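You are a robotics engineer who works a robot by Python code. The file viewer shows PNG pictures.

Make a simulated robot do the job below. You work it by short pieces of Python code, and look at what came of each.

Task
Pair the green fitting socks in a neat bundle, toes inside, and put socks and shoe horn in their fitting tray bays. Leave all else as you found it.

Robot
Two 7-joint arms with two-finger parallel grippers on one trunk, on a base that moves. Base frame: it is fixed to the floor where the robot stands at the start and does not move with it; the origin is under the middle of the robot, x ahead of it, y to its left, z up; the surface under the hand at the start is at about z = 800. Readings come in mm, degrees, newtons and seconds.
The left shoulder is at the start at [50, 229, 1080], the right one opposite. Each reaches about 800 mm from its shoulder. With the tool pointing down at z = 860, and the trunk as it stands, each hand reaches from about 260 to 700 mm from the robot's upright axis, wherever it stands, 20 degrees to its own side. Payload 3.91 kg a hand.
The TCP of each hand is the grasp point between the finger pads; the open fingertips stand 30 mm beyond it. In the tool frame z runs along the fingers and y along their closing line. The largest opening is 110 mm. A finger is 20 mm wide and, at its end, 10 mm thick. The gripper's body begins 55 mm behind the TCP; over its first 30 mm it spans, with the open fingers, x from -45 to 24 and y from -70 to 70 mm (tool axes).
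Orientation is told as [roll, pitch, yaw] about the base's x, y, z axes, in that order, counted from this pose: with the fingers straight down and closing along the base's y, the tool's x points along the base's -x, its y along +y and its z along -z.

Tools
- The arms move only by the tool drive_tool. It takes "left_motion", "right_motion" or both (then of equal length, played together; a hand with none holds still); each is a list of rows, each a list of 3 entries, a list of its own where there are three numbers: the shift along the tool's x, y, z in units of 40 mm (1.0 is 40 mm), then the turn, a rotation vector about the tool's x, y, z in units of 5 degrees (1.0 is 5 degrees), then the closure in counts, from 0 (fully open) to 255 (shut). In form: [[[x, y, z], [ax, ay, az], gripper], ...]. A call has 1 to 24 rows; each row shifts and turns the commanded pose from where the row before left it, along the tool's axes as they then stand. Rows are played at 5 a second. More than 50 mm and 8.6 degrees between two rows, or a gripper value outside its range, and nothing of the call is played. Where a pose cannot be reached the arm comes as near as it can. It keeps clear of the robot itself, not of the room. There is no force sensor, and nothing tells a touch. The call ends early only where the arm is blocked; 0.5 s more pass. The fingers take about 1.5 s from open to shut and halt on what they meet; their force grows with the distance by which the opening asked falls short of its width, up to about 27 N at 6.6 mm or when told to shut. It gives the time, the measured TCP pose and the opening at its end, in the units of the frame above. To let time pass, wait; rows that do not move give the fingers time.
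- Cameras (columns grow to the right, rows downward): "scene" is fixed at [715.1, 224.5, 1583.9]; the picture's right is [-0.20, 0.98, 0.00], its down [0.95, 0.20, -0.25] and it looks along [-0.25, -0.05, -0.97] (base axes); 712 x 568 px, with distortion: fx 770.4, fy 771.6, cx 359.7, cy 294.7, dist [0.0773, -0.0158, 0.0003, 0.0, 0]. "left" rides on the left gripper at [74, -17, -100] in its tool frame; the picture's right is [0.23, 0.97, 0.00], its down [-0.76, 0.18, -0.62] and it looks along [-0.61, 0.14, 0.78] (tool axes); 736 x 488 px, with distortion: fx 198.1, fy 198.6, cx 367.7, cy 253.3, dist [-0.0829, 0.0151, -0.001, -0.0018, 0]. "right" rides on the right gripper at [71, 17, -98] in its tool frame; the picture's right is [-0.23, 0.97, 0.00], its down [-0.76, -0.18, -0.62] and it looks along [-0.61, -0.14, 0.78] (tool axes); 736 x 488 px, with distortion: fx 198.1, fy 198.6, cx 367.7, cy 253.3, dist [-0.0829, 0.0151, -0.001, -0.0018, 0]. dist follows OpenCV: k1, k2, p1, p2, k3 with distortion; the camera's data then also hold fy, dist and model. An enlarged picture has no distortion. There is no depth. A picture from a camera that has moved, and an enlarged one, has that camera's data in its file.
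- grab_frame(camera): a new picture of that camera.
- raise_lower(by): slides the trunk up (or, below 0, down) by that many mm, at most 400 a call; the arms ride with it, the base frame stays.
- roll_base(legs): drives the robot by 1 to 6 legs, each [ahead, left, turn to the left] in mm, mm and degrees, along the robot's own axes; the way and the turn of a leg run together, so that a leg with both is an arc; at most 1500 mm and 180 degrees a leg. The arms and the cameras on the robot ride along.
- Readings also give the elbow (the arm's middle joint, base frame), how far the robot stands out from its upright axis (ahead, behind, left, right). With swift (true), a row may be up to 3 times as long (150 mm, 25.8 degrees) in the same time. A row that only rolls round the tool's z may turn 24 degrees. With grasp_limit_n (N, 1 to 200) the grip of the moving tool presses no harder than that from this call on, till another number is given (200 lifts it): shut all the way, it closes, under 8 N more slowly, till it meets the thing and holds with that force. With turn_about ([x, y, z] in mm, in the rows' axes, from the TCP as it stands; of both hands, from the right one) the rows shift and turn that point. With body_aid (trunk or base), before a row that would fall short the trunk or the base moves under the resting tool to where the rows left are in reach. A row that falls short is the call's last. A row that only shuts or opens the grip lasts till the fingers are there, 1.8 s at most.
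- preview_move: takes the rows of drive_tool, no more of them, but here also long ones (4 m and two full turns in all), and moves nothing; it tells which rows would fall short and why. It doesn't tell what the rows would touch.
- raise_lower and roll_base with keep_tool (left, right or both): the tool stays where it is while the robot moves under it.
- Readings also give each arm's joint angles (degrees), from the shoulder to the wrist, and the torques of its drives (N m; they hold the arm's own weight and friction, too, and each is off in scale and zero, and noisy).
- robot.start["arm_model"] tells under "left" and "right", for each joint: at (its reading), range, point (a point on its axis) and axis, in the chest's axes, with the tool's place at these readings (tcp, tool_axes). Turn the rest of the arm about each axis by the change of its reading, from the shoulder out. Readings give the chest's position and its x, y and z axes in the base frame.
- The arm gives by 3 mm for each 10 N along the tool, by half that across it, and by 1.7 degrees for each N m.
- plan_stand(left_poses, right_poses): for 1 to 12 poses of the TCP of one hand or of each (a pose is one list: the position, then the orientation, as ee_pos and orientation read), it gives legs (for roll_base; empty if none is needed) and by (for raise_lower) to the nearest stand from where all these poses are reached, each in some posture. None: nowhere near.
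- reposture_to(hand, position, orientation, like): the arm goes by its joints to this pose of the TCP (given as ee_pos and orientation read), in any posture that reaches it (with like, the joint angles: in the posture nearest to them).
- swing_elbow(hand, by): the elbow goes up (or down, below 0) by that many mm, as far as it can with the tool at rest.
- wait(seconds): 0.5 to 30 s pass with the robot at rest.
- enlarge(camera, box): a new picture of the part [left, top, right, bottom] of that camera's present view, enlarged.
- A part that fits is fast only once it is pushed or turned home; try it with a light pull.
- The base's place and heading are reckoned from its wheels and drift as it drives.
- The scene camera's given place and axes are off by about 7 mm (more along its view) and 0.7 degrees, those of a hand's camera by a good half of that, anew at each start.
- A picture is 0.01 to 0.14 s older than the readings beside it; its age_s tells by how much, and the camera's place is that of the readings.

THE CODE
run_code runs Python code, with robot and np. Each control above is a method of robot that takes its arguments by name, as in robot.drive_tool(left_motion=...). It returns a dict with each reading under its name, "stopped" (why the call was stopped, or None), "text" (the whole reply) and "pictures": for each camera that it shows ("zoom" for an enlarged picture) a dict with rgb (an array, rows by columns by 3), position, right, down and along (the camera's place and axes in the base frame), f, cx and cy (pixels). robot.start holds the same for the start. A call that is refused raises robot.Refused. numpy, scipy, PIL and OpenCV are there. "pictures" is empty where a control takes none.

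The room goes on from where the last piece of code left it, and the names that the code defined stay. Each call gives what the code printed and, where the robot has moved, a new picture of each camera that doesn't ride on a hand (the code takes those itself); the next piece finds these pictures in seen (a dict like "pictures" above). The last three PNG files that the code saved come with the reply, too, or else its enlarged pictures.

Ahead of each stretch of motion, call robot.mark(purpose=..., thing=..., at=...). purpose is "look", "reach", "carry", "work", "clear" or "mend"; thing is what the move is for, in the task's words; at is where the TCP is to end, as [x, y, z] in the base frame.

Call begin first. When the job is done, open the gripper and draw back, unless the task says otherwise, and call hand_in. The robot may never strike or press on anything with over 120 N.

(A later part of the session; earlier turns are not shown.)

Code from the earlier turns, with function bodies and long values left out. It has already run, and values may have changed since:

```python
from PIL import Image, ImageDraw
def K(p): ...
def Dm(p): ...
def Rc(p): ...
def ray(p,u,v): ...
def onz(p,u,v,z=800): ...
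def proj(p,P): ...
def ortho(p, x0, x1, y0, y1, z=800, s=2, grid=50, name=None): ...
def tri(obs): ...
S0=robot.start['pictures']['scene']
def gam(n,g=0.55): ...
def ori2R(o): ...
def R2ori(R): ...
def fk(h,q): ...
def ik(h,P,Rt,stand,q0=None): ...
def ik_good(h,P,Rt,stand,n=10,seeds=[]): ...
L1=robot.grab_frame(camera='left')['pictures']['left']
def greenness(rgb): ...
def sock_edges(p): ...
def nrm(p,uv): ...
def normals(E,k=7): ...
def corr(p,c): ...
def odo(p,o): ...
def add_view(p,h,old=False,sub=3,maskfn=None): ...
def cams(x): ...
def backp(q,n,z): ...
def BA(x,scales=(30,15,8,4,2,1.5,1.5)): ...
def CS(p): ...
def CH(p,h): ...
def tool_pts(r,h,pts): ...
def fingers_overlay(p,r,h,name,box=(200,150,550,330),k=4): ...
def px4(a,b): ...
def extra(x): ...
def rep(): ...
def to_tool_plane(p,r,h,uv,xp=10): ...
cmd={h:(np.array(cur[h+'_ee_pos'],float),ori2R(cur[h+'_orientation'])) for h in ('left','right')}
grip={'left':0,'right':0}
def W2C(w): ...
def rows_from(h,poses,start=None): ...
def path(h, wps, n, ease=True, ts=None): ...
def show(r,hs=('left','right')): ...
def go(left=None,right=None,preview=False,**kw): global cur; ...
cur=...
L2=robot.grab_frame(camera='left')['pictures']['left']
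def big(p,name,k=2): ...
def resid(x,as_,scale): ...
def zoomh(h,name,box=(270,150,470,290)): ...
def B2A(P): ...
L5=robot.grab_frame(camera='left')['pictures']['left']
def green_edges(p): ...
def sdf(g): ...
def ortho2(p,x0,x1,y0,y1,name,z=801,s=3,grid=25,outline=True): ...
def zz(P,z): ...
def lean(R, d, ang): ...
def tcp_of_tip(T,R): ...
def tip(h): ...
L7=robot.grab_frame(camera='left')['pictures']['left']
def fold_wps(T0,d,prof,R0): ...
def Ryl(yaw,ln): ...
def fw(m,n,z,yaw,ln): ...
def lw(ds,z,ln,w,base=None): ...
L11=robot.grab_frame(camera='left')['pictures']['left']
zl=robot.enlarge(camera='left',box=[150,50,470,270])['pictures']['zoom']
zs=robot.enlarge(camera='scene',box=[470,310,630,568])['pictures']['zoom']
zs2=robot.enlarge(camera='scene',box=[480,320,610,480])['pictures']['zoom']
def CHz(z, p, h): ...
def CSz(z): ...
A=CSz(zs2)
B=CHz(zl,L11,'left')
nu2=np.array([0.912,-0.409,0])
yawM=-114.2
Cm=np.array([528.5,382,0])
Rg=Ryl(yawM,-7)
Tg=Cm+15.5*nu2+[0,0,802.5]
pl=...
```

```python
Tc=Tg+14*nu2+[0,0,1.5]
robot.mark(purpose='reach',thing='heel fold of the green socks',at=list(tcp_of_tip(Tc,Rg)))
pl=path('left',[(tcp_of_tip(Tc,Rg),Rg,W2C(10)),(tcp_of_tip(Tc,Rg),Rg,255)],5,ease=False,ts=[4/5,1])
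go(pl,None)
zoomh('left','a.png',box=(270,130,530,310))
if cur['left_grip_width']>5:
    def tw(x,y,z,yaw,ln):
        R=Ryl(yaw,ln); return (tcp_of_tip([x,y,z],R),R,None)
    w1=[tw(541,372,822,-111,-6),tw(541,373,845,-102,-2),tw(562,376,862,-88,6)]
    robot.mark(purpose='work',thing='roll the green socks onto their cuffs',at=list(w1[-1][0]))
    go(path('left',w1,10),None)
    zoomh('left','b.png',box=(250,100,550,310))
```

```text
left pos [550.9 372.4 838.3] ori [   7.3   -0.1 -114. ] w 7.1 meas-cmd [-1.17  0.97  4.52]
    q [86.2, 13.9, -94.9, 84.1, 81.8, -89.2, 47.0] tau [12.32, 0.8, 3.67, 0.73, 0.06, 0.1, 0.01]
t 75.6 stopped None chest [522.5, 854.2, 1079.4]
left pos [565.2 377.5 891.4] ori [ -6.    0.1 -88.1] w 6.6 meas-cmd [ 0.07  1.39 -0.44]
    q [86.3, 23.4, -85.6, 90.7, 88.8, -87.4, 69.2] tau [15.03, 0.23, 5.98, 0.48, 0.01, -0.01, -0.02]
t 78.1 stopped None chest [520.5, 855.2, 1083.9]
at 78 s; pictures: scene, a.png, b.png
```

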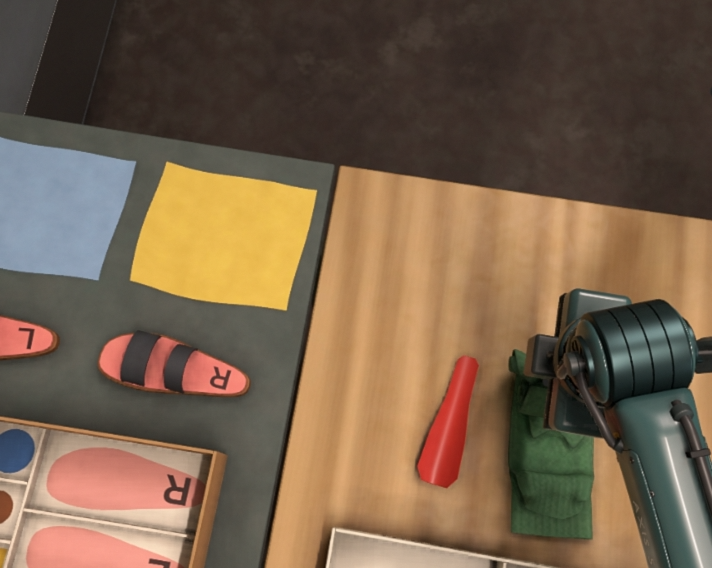

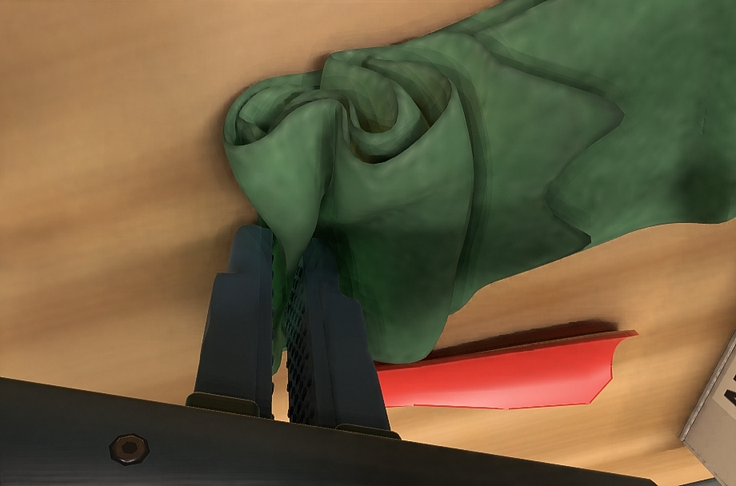

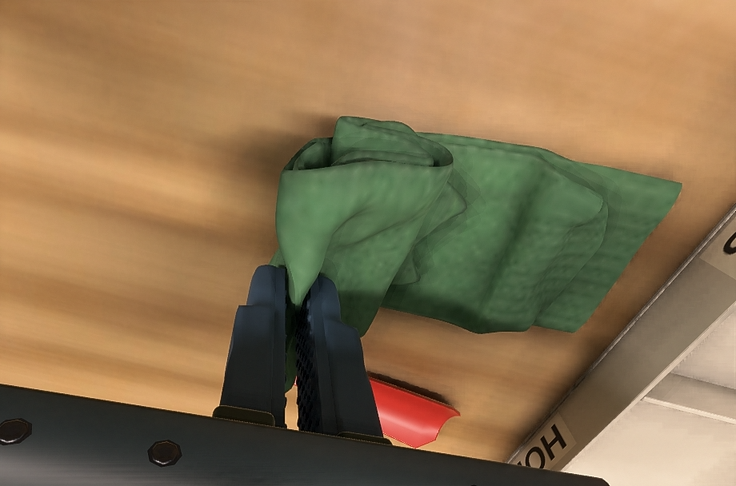

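```python
zs=robot.enlarge(camera='scene',box=[480,330,630,550])['pictures']['zoom']; Image.fromarray(zs['rgb']).save('a.png')
zr=robot.enlarge(camera='right',box=[460,200,620,310])['pictures']['zoom']; Image.fromarray(zr['rgb']).save('b.png')
L12=robot.grab_frame(camera='left')['pictures']['left']; R12=robot.grab_frame(camera='right')['pictures']['right']
zl=robot.enlarge(camera='left',box=[335,135,485,255])['pictures']['zoom']; Image.fromarray(zl['rgb']).save('c.png')
```

```text
at 78 s; pictures: a.png, b.png, c.png
```

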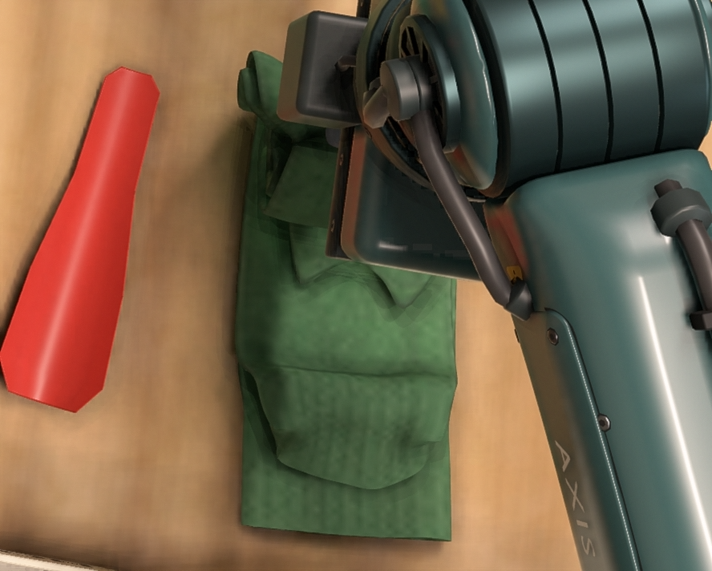

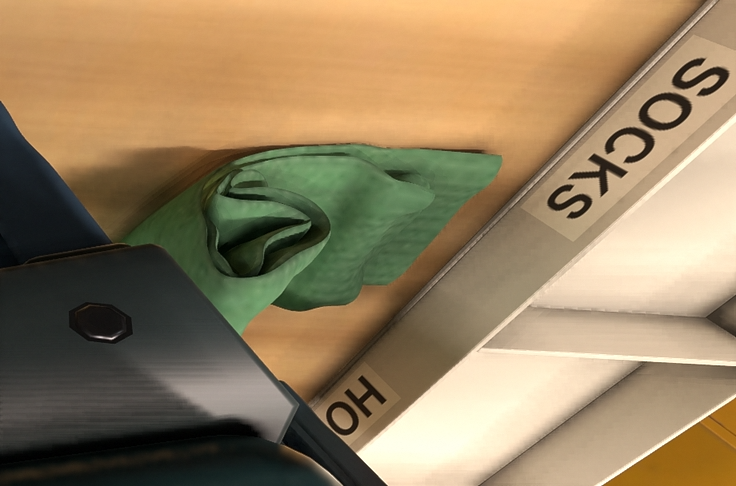

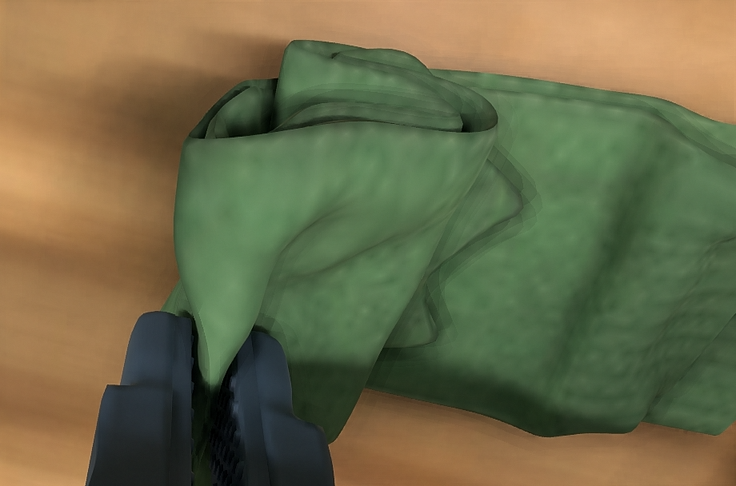

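```python
w2=[tw(594,382,857,-76,13),tw(628,388,849,-63,21),tw(660,393,836,-52,30)]
robot.mark(purpose='work',thing='roll the green socks onto their cuffs',at=list(w2[-1][0]))
pl=path('left',w2,12); go(pl,None,preview=True); go(pl,None)
zoomh('left','a.png',box=(240,110,520,300))
zr=robot.enlarge(camera='right',box=[470,200,630,310])['pictures']['zoom']; Image.fromarray(zr['rgb']).save('b.png')
zs=robot.enlarge(camera='scene',box=[470,370,640,568])['pictures']['zoom']; Image.fromarray(zs['rgb']).save('c.png')
```

```text
left_motion 12 rows, max step 11.3 4.2
every row is in reach
left pos [672.9 402.7 862.6] ori [-30.1   0.  -52.3] w 6.5 meas-cmd [1.08 0.47 0.62]
    q [73.8, 57.3, -81.4, 118.3, 75.1, -59.9, 99.5] tau [10.67, 1.92, 5.64, 0.95, -0.03, 0.42, 0.0]
t 80.9 stopped None chest [521.2, 856.2, 1079.7]
at 82 s; pictures: scene, a.png, b.png, c.png
```

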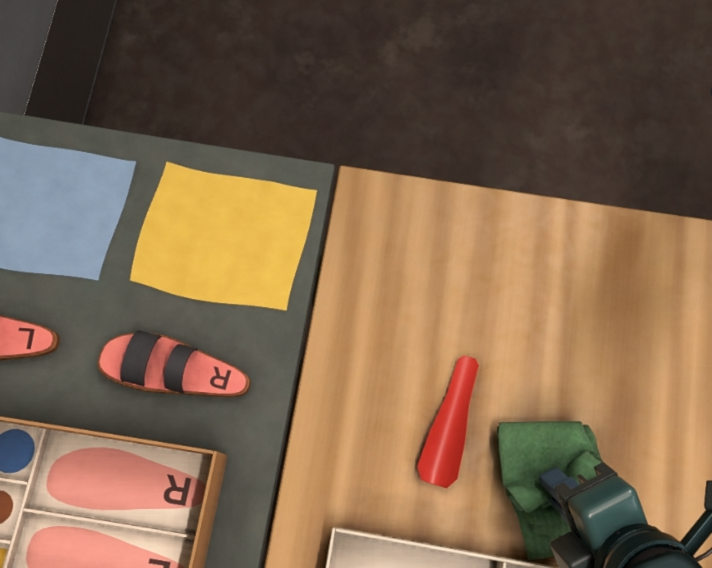

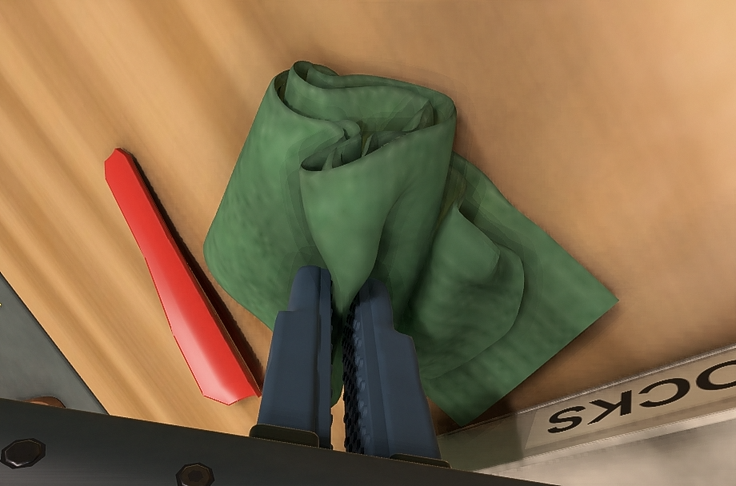

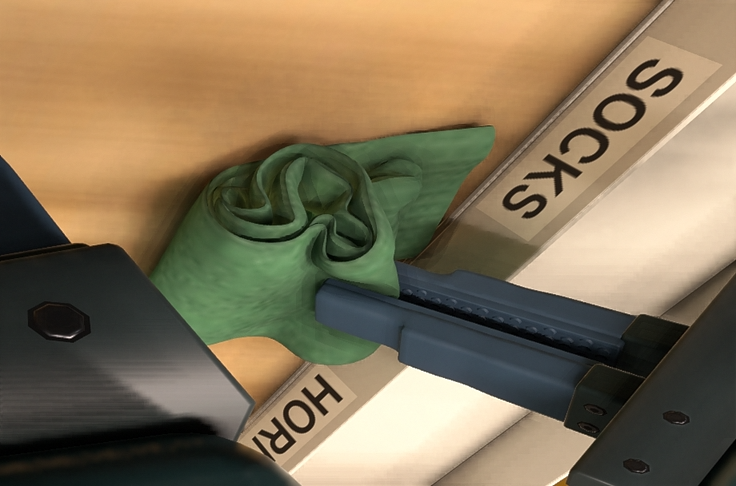

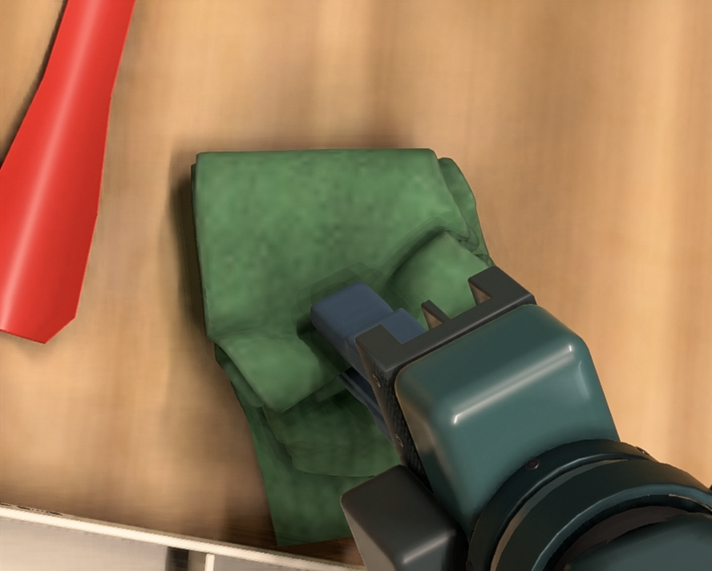

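```python
L13=robot.grab_frame(camera='left')['pictures']['left']
zl=robot.enlarge(camera='left',box=[240,110,520,300])['pictures']['zoom']
ortho2(CSz(zs),560,760,290,490,'a.png',z=825,s=4,outline=False)
ortho2(CHz(zl,L13,'left'),560,760,290,490,'b.png',z=803,s=4,outline=False)
print(tip('left'))
```

```text
[660. 393. 836.]
at 83 s; pictures: a.png, b.png
```

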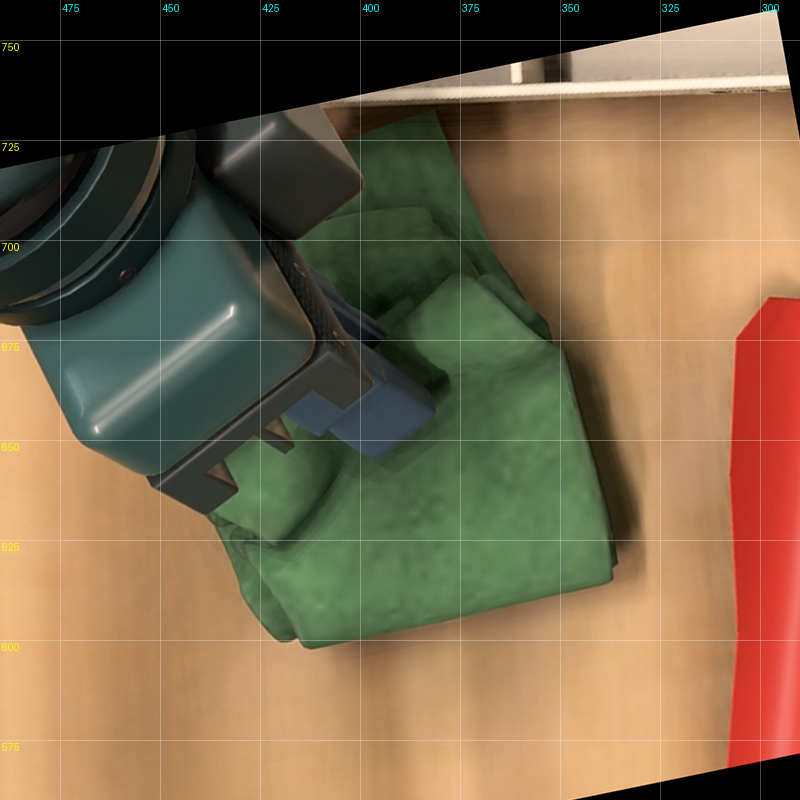

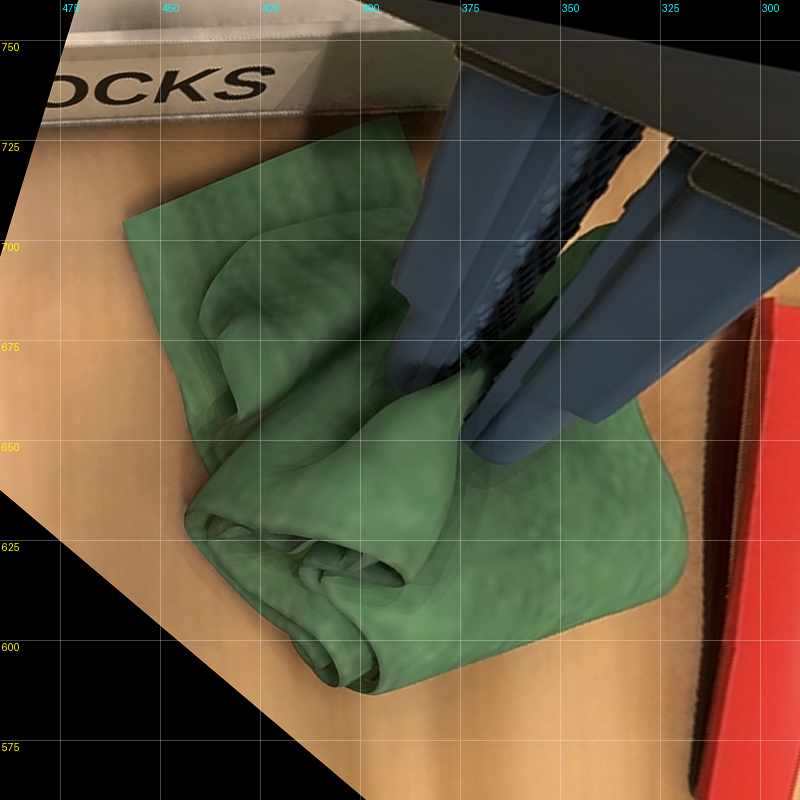

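```python
w3=[tw(671,398,838,-49,31),tw(682,404,832,-46,33)]
robot.mark(purpose='work',thing='roll the green socks onto their cuffs',at=list(w3[-1][0]))
go(path('left',w3,5),None)
zl=zoomh('left','a.png',box=(240,110,520,300))
zr=robot.enlarge(camera='right',box=[480,200,640,310])['pictures']['zoom']; Image.fromarray(zr['rgb']).save('b.png')
zs=robot.enlarge(camera='scene',box=[470,370,640,568])['pictures']['zoom']; ortho2(CSz(zs),560,760,290,490,'c.png',z=825,s=4,outline=False)
```

```text
left pos [694.6 415.9 858.2] ori [-33.1   0.1 -46.1] w 6.6 meas-cmd [0.85 0.55 1.04]
    q [70.8, 63.6, -81.0, 123.6, 69.5, -55.7, 106.6] tau [9.67, 2.33, 5.49, 1.45, -0.2, 0.49, 0.06]
t 84.0 stopped None chest [521.3, 856.2, 1079.7]
at 84 s; pictures: scene, a.png, b.png, c.png
```

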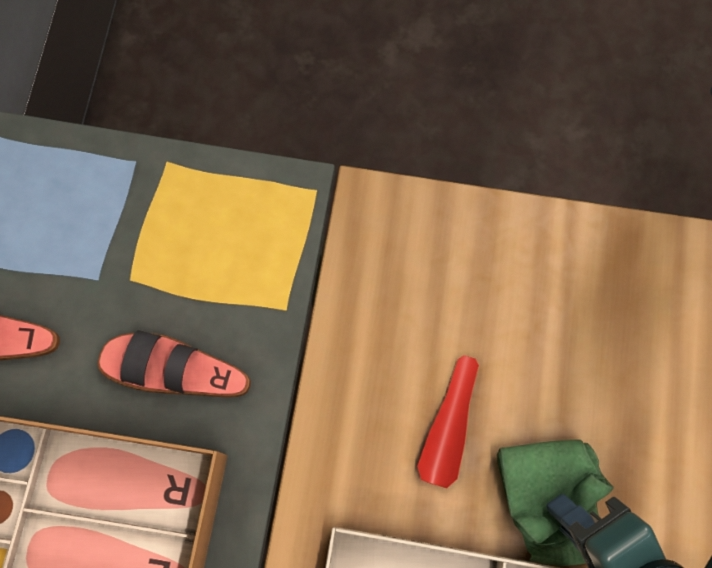

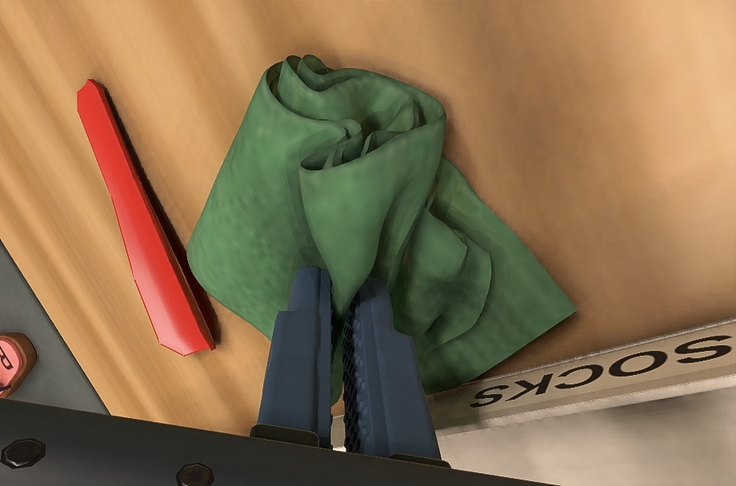

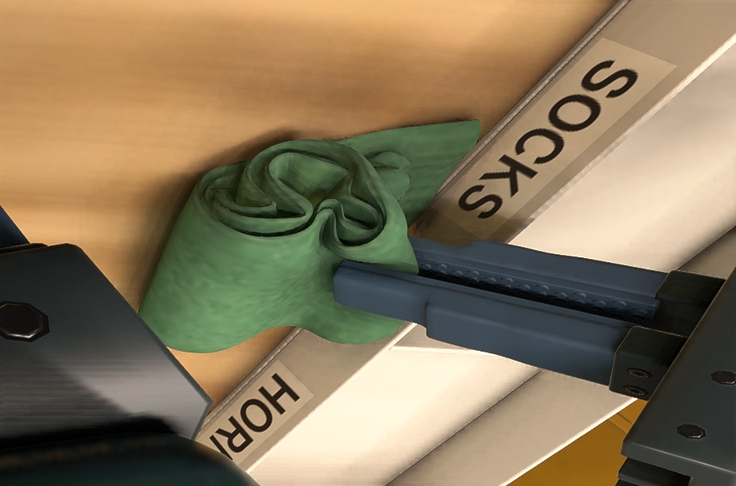

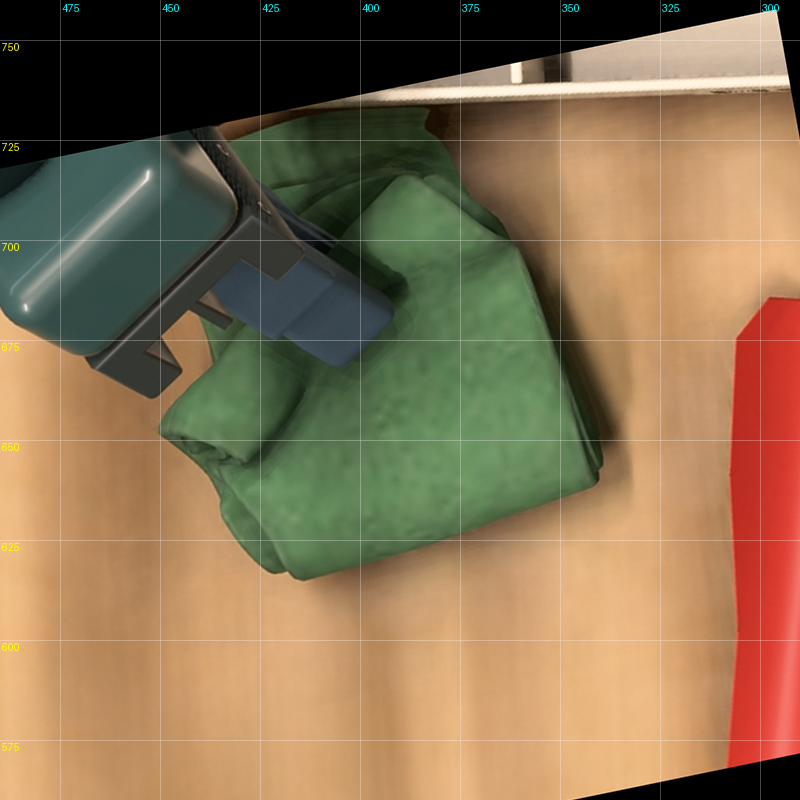

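```python
def tww(x,y,z,yaw,ln,w):
    R=Ryl(yaw,ln); return (tcp_of_tip([x,y,z],R),R,None if w is None else W2C(w))
robot.mark(purpose='work',thing='lay the last fold of the green socks down',at=list(tww(702,423,834,-46,40,20)[0]))
pl=path('left',[tww(684,406,833,-46,44,None),tww(687,409,834,-46,44,20),tww(703,424,833,-46,40,20)],9,ease=False,ts=[2/9,4/9,1])
go(pl,None,preview=True); go(pl,None)
zl=zoomh('left','a.png',box=(240,110,520,300))
zr=robot.enlarge(camera='right',box=[480,200,640,310])['pictures']['zoom']; Image.fromarray(zr['rgb']).save('b.png')
zs=robot.enlarge(camera='scene',box=[470,370,640,568])['pictures']['zoom']; ortho2(CSz(zs),560,760,290,490,'c.png',z=825,s=4,outline=False)
```

```text
left_motion 9 rows, max step 5.2 5.5
every row is in reach
left pos [716.8 437.5 856.2] ori [-40.   -0.3 -46.1] w 20.1 meas-cmd [-0.07  0.1   0.22]
    q [65.6, 73.6, -80.3, 129.5, 66.4, -44.6, 104.5] tau [7.64, 3.33, 5.23, 1.88, -0.25, 0.61, 0.05]
t 86.4 stopped None chest [521.2, 856.2, 1079.7]
at 86 s; pictures: scene, a.png, b.png, c.png
```

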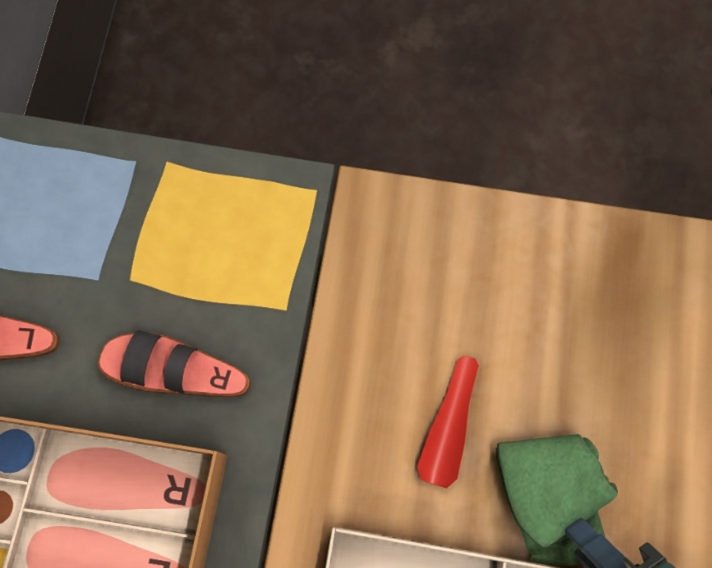

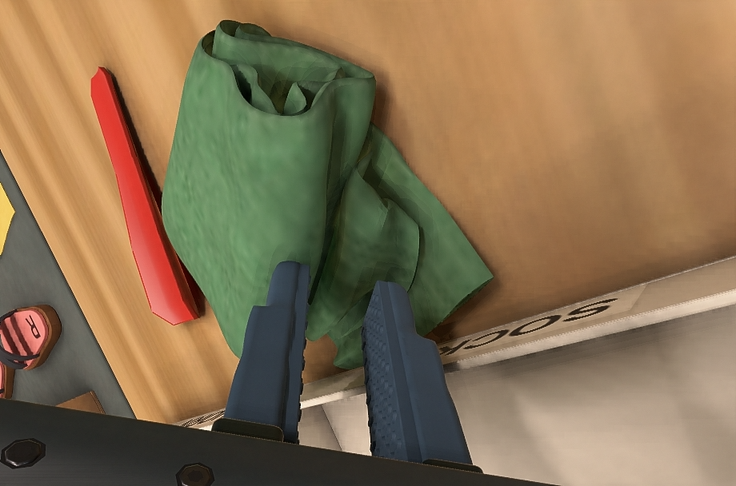

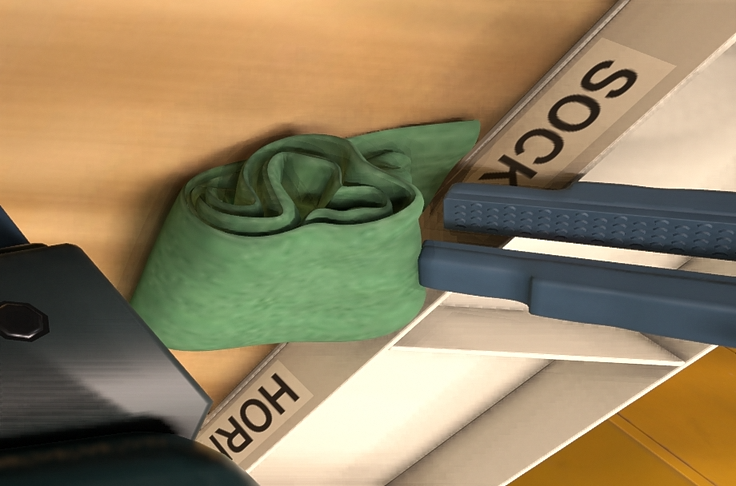

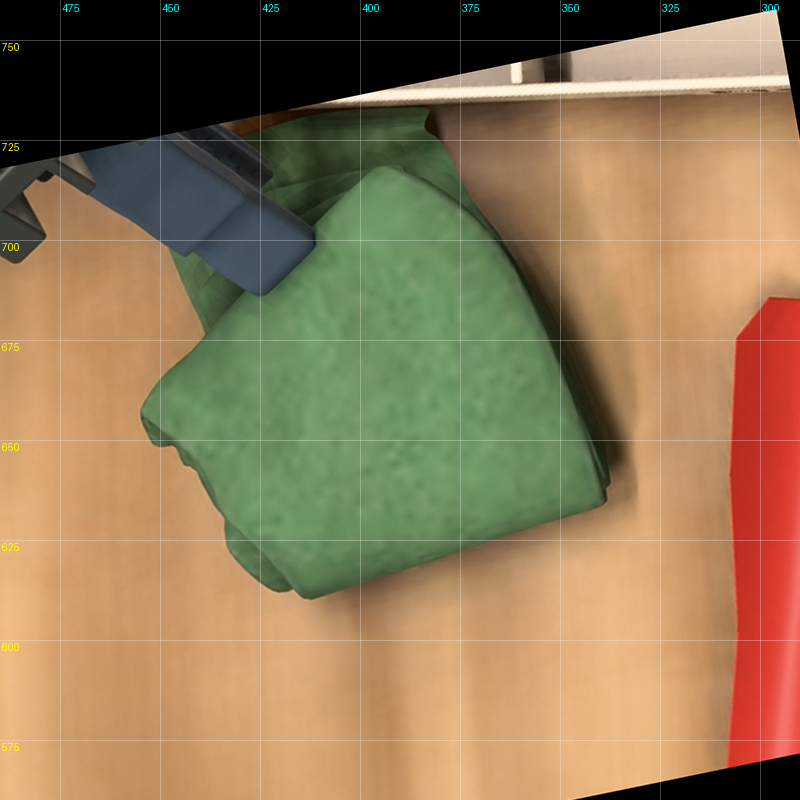

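```python
robot.mark(purpose='reach',thing='bundle of green socks',at=[665,396,885])
pl=path('left',[tww(705,425,854,-49,31,30),tww(688,411,868,-58,14,70),tww(665,396,856,-65,0,104)],11)
go(pl,None,preview=True); go(pl,None)
L14=robot.grab_frame(camera='left')['pictures']['left']
zl=zoomh('left','a.png',box=(230,90,530,300))
zr=robot.enlarge(camera='right',box=[480,200,640,310])['pictures']['zoom']; Image.fromarray(zr['rgb']).save('b.png')
I=ortho(CHz(zl,L14,'left'),560,760,290,490,z=803,s=4,grid=25); d=ImageDraw.Draw(I)
def finger_boxes(T,R,w):
    for sg in (1,-1):
        yield [np.array(T)+R@np.array(c) for c in ([10,sg*w/2,0],[10,sg*(w/2+10),0],[-10,sg*(w/2+10),0],[-10,sg*w/2,0],[10,sg*w/2,0])]
for b in finger_boxes(tip('left'),cmd['left'][1],104): d.line([((490-P[1])*4,(760-P[0])*4) for P in b],fill=(255,0,255))
I.save('c.png')
```

```text
left_motion 11 rows, max step 11.0 4.7
every row is in reach
left pos [665.6 396.8 885.4] ori [  0.1  -0.1 -65. ] w 103.1 meas-cmd [ 0.6  0.8 -0.6]
    q [86.1, 38.2, -85.8, 101.8, 87.3, -92.5, 88.6] tau [14.15, 0.64, 5.82, 0.75, -0.12, -0.01, -0.02]
t 88.9 stopped None chest [521.3, 856.2, 1079.7]
at 89 s; pictures: scene, a.png, b.png, c.png
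```

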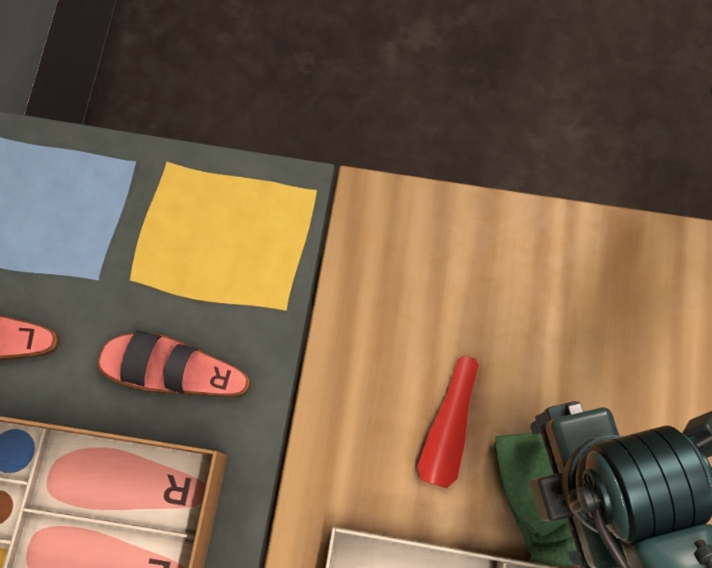

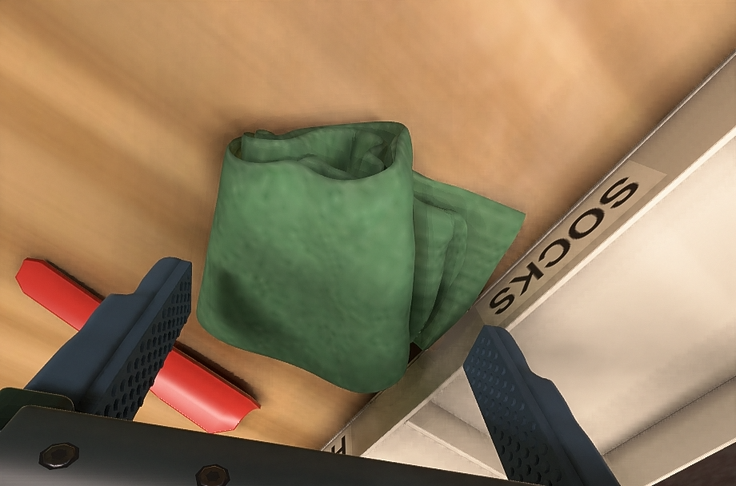

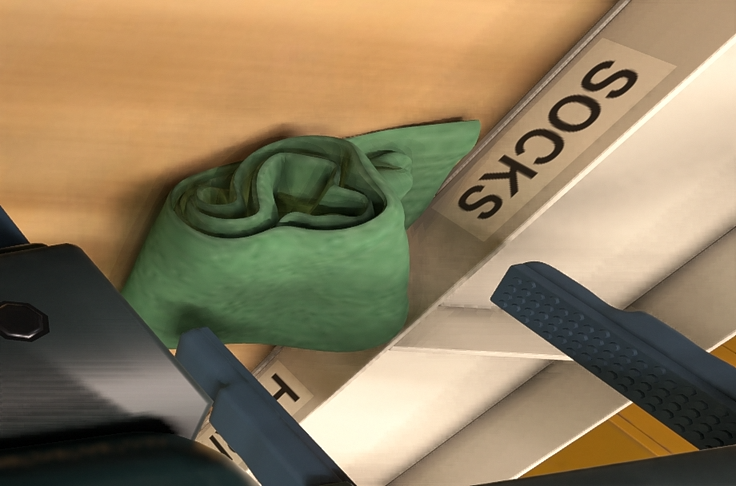

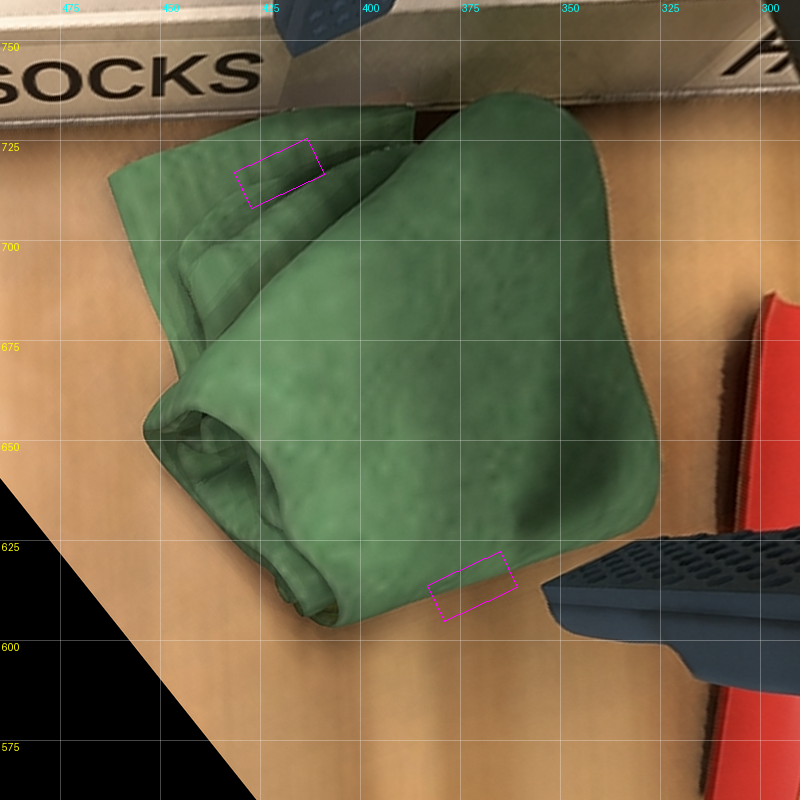

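```python
robot.mark(purpose='reach',thing='bundle of green socks',at=[660.6,398.3,832.5])
pl=path('left',[tww(660.6,398.3,840,-65,0,110.3),tww(660.6,398.3,802.5,-65,0,110.3)],7)
c0=cmd['left']; g0=grip['left']; cmd['left']=(pl[-1][0],pl[-1][1]); grip['left']=0
pl+=path('left',[tww(658,397,802.5,-65,0,54)],6,ease=False)
cmd['left']=c0; grip['left']=g0
go(pl,None)
zl=zoomh('left','a.png',box=(230,90,530,300))
zr=robot.enlarge(camera='right',box=[470,190,630,300])['pictures']['zoom']; Image.fromarray(zr['rgb']).save('b.png')
```

```text
left pos [657.1 397.3 833.9] ori [  0.4   0.  -65. ] w 53.9 meas-cmd [-0.9  0.3  1.4]
    q [81.8, 36.6, -89.6, 100.3, 82.6, -87.1, 89.1] tau [13.04, 0.13, 5.22, 0.9, 0.0, 0.18, 0.03]
t 93.3 stopped None chest [521.2, 856.3, 1079.5]
at 94 s; pictures: scene, a.png, b.png
```

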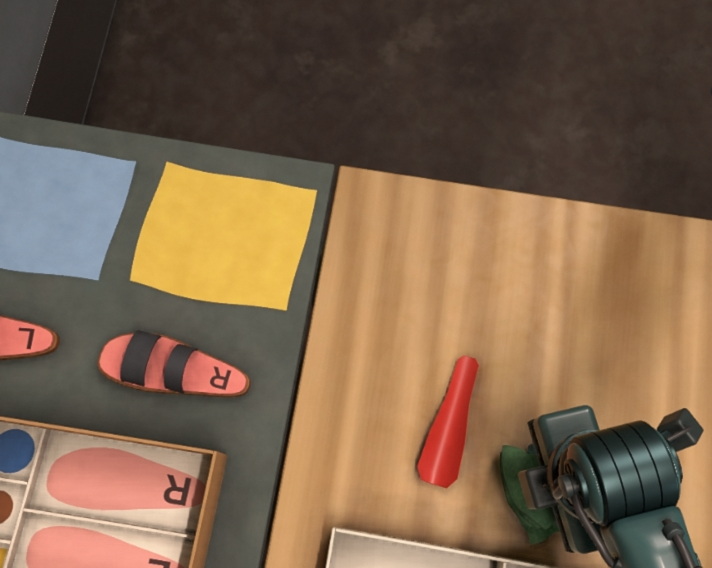

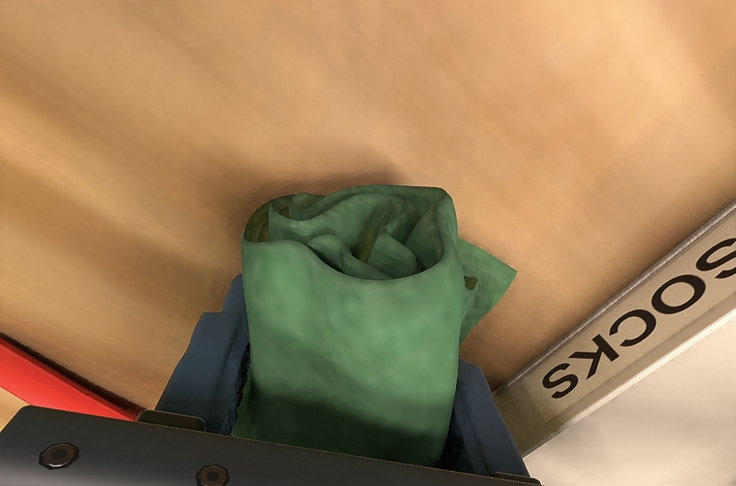

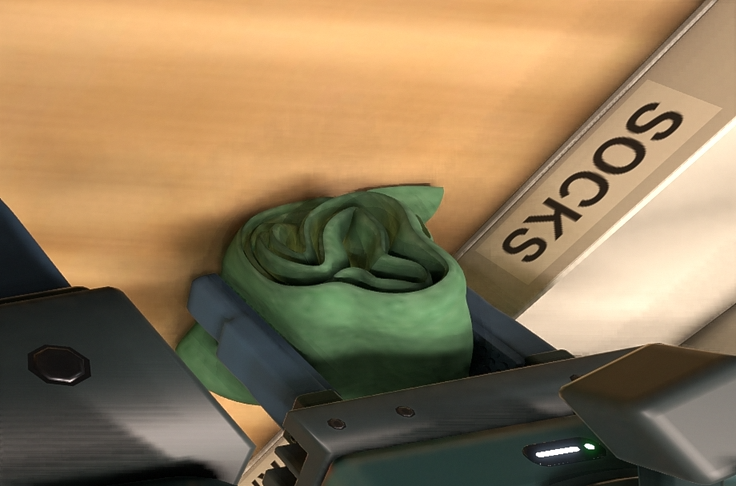

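```python
robot.mark(purpose='reach',thing='bundle of green socks',at=[658,397,834.5])
pl=path('left',[tww(658,397,804.5,-65,0,34)],4,ease=False)
go(pl,None,grasp_limit_n=2)
zl=zoomh('left','a.png',box=(230,90,530,300))
zr=robot.enlarge(camera='right',box=[470,190,630,300])['pictures']['zoom']; Image.fromarray(zr['rgb']).save('b.png')
# bay corners from the earlier hand pictures
Lq=CH(L7,'left')
for nm,uv in [('rim near-far',(1025/2,91/2)),('rim div-near',(581/2,430/2)),('rim div far',(795/2,483/2))]: print(nm,onz(Lq,*uv,827))
print('floor corner',tri([(Lq,977/2,114/2),(CH(L1,'left'),760/2,165/2)]), tri([(CH(L2,'left'),1160/2,176/2),(CH(L5,'left'),1090/2,392/2)]))
```

```text
left pos [660.  396.1 834. ] ori [  0.2  -0.1 -65. ] w 39.5 meas-cmd [ 2.  -0.9 -0.5]
    q [81.8, 36.7, -89.4, 100.4, 82.7, -87.2, 89.0] tau [13.24, 0.3, 5.59, 0.91, -0.11, 0.04, -0.02]
t 95.9 stopped None chest [521.3, 856.2, 1079.5]
rim near-far [885.93 568.08 827.  ]
rim div-near [738.88 357.19 827.  ]
rim div far [876.53 363.08 827.  ]
floor corner (array([880.83, 559.44, 807.61]), [1.9715699562701103, 1.9715699562701667]) (array([893.23, 361.45, 799.52]), [0.6281960223485226, 0.6281960223485])
at 96 s; pictures: scene, a.png, b.png
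```

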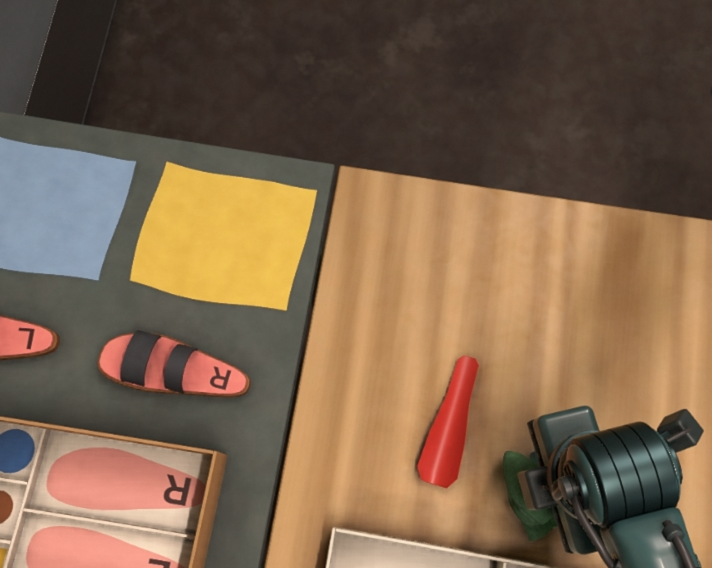

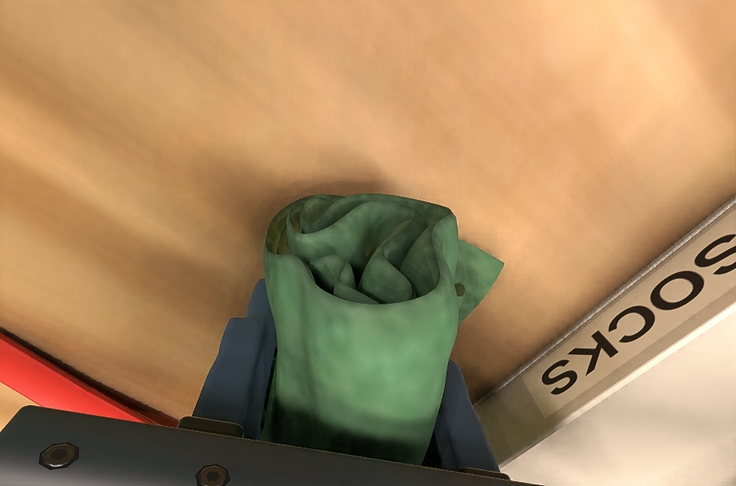

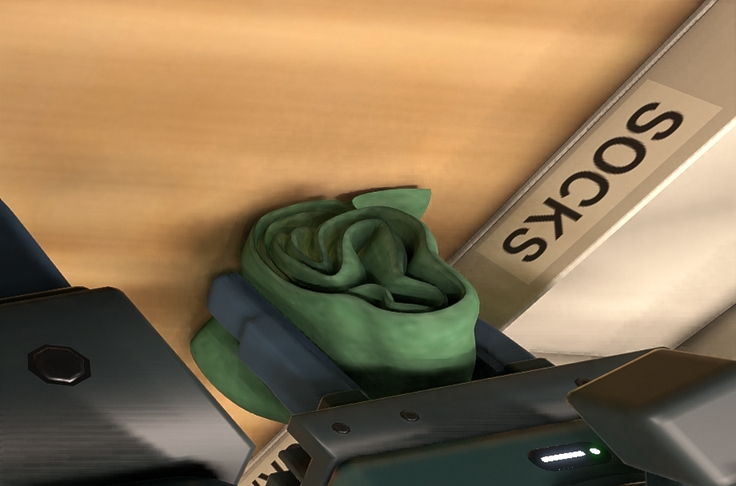

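```python
robot.mark(purpose='carry',thing='bundle of green socks to the SOCKS bay',at=[808,460,836])
pl=path('left',[tww(659,398,835,-65,0,34),tww(678,408,862,-69,0,34)],7)
go(pl,None)
zl=zoomh('left','a.png',box=(230,90,530,300))
zr=robot.enlarge(camera='right',box=[500,200,680,330])['pictures']['zoom']; Image.fromarray(zr['rgb']).save('b.png')
```

```text
left pos [679.  407.6 892.5] ori [  0.1  -0.2 -69.2] w 33.6 meas-cmd [ 1.  -0.4  0.5]
    q [86.5, 41.5, -85.2, 105.4, 88.0, -93.1, 84.7] tau [13.38, 0.12, 5.65, 0.27, -0.05, -0.06, 0.0]
t 97.9 stopped None chest [521.2, 856.1, 1079.5]
at 98 s; pictures: scene, a.png, b.png
```

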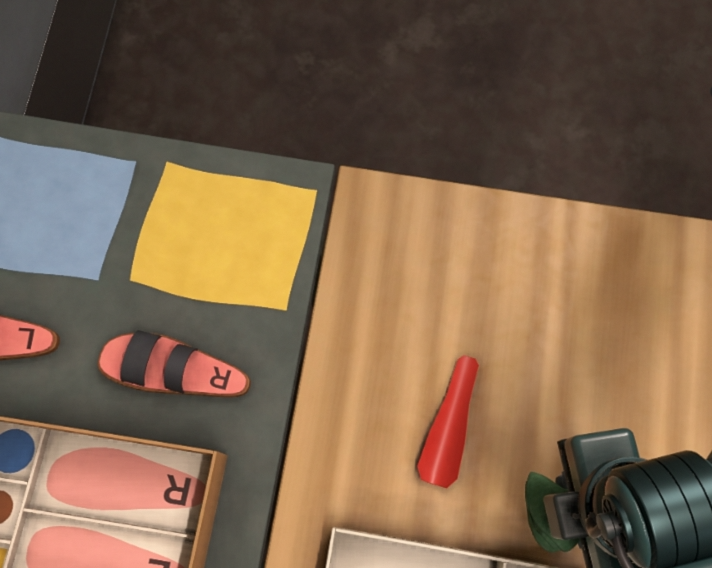

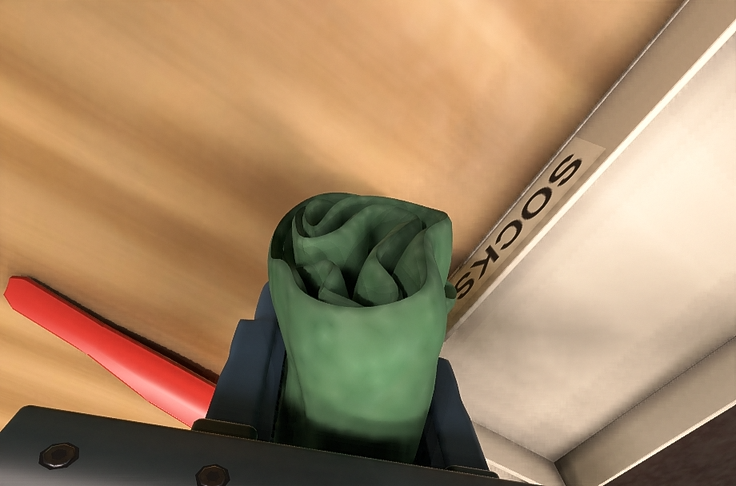

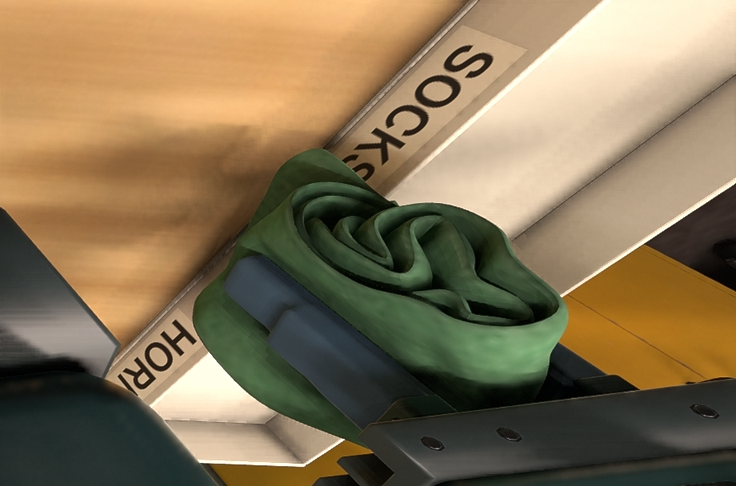

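```python
R15=robot.grab_frame(camera='right')['pictures']['right']; L15=robot.grab_frame(camera='left')['pictures']['left']
Bq=CHz(zr,R15,'right'); Aq=CHz(zl,L15,'left'); Rl=ori2R(cur['left_orientation']); P0=np.array(cur['left_ee_pos'])
for uv in [(320,150),(283,167),(250,225),(395,203),(305,185),(560,320),(250,258)]:
    o=Rl.T@(Bq['position']-P0); d=Rl.T@ray(Bq,*uv)
    print(uv,[ (np.round(o+d*(yy-o[1])/d[1]).tolist(), np.round(proj(Aq,P0+Rl@(o+d*(yy-o[1])/d[1]))[0]).tolist()) for yy in (-20,0,20)])
zr2=robot.enlarge(camera='right',box=[535,220,610,290])['pictures']['zoom']; Image.fromarray(np.clip(zr2['rgb']*1.5,0,255).astype(np.uint8)).save('a.png')
zs=robot.enlarge(camera='scene',box=[500,450,620,568])['pictures']['zoom']; Image.fromarray(np.clip(zs['rgb']*1.4,0,255).astype(np.uint8)).save('b.png')
```

```text
(320, 150) [([66.0, -20.0, 31.0], [324.0, 83.0]), ([49.0, 0.0, 47.0], [375.0, 159.0]), ([33.0, 20.0, 63.0], [410.0, 210.0])]
(283, 167) [([51.0, -20.0, 39.0], [314.0, 140.0]), ([33.0, 0.0, 56.0], [360.0, 201.0]), ([15.0, 20.0, 73.0], [393.0, 243.0])]
(250, 225) [([18.0, -20.0, 40.0], [295.0, 245.0]), ([-2.0, 0.0, 57.0], [337.0, 288.0]), ([-22.0, 20.0, 74.0], [367.0, 318.0])]
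(395, 203) [([64.0, -20.0, 1.0], [319.0, 106.0]), ([47.0, 0.0, 15.0], [382.0, 195.0]), ([30.0, 20.0, 29.0], [422.0, 252.0])]
(305, 185) [([50.0, -20.0, 29.0], [312.0, 152.0]), ([32.0, 0.0, 45.0], [361.0, 215.0]), ([14.0, 20.0, 61.0], [395.0, 258.0])]
(560, 320) [([60.0, -20.0, -49.0], [301.0, 195.0]), ([43.0, 0.0, -39.0], [403.0, 312.0]), ([26.0, 20.0, -29.0], [458.0, 374.0])]
(250, 258) [([4.0, -20.0, 33.0], [286.0, 291.0]), ([-17.0, 0.0, 49.0], [329.0, 328.0]), ([-38.0, 20.0, 66.0], [359.0, 354.0])]
at 98 s; pictures: a.png, b.png
```

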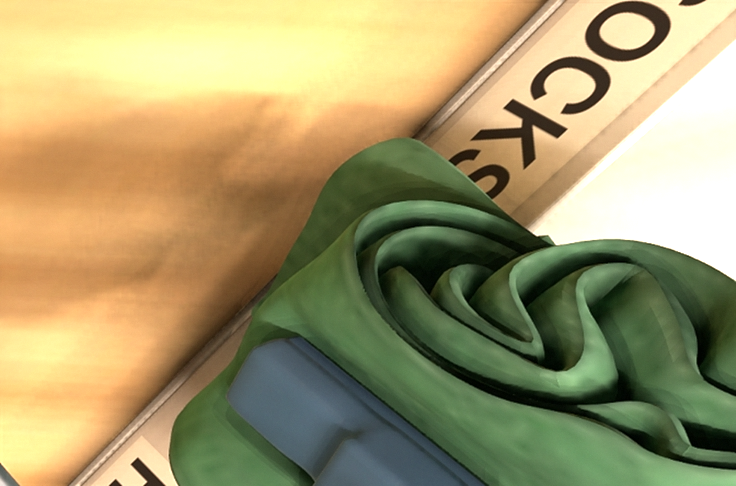

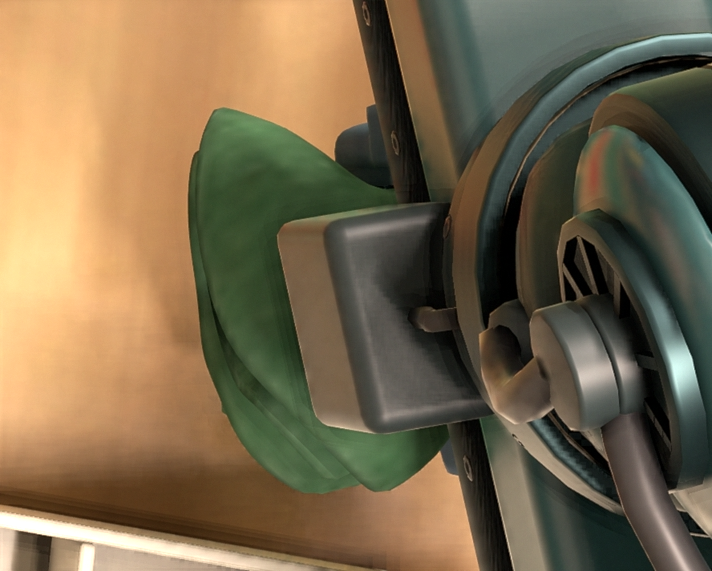

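```python
robot.mark(purpose='carry',thing='bundle of green socks to the SOCKS bay',at=list(tww(783,461,820,-88,35,34)[0]))
pl=path('left',[tww(705,421,880,-73,4,34),tww(765,450,882,-82,18,34),tww(806,461,860,-88,32,34),tww(799,461,838,-88,35,34),tww(783,461,820,-88,35,34)],17)
go(pl,None,preview=True); go(pl,None)
zl=zoomh('left','a.png',box=(200,60,560,310))
zr=robot.enlarge(camera='right',box=[560,160,720,290])['pictures']['zoom']; Image.fromarray(zr['rgb']).save('b.png')
```

```text
left_motion 17 rows, max step 17.9 3.1
every row is in reach
left pos [802.3 462.7 845.3] ori [-34.8  -0.2 -87.9] w 33.3 meas-cmd [2.1  1.1  0.73]
    q [66.5, 78.6, -78.4, 110.3, 113.5, -63.3, 24.1] tau [8.26, 2.89, 5.47, 1.59, 0.29, 0.29, 0.02]
t 101.8 stopped None chest [521.3, 856.2, 1079.5]
at 102 s; pictures: scene, a.png, b.png
```

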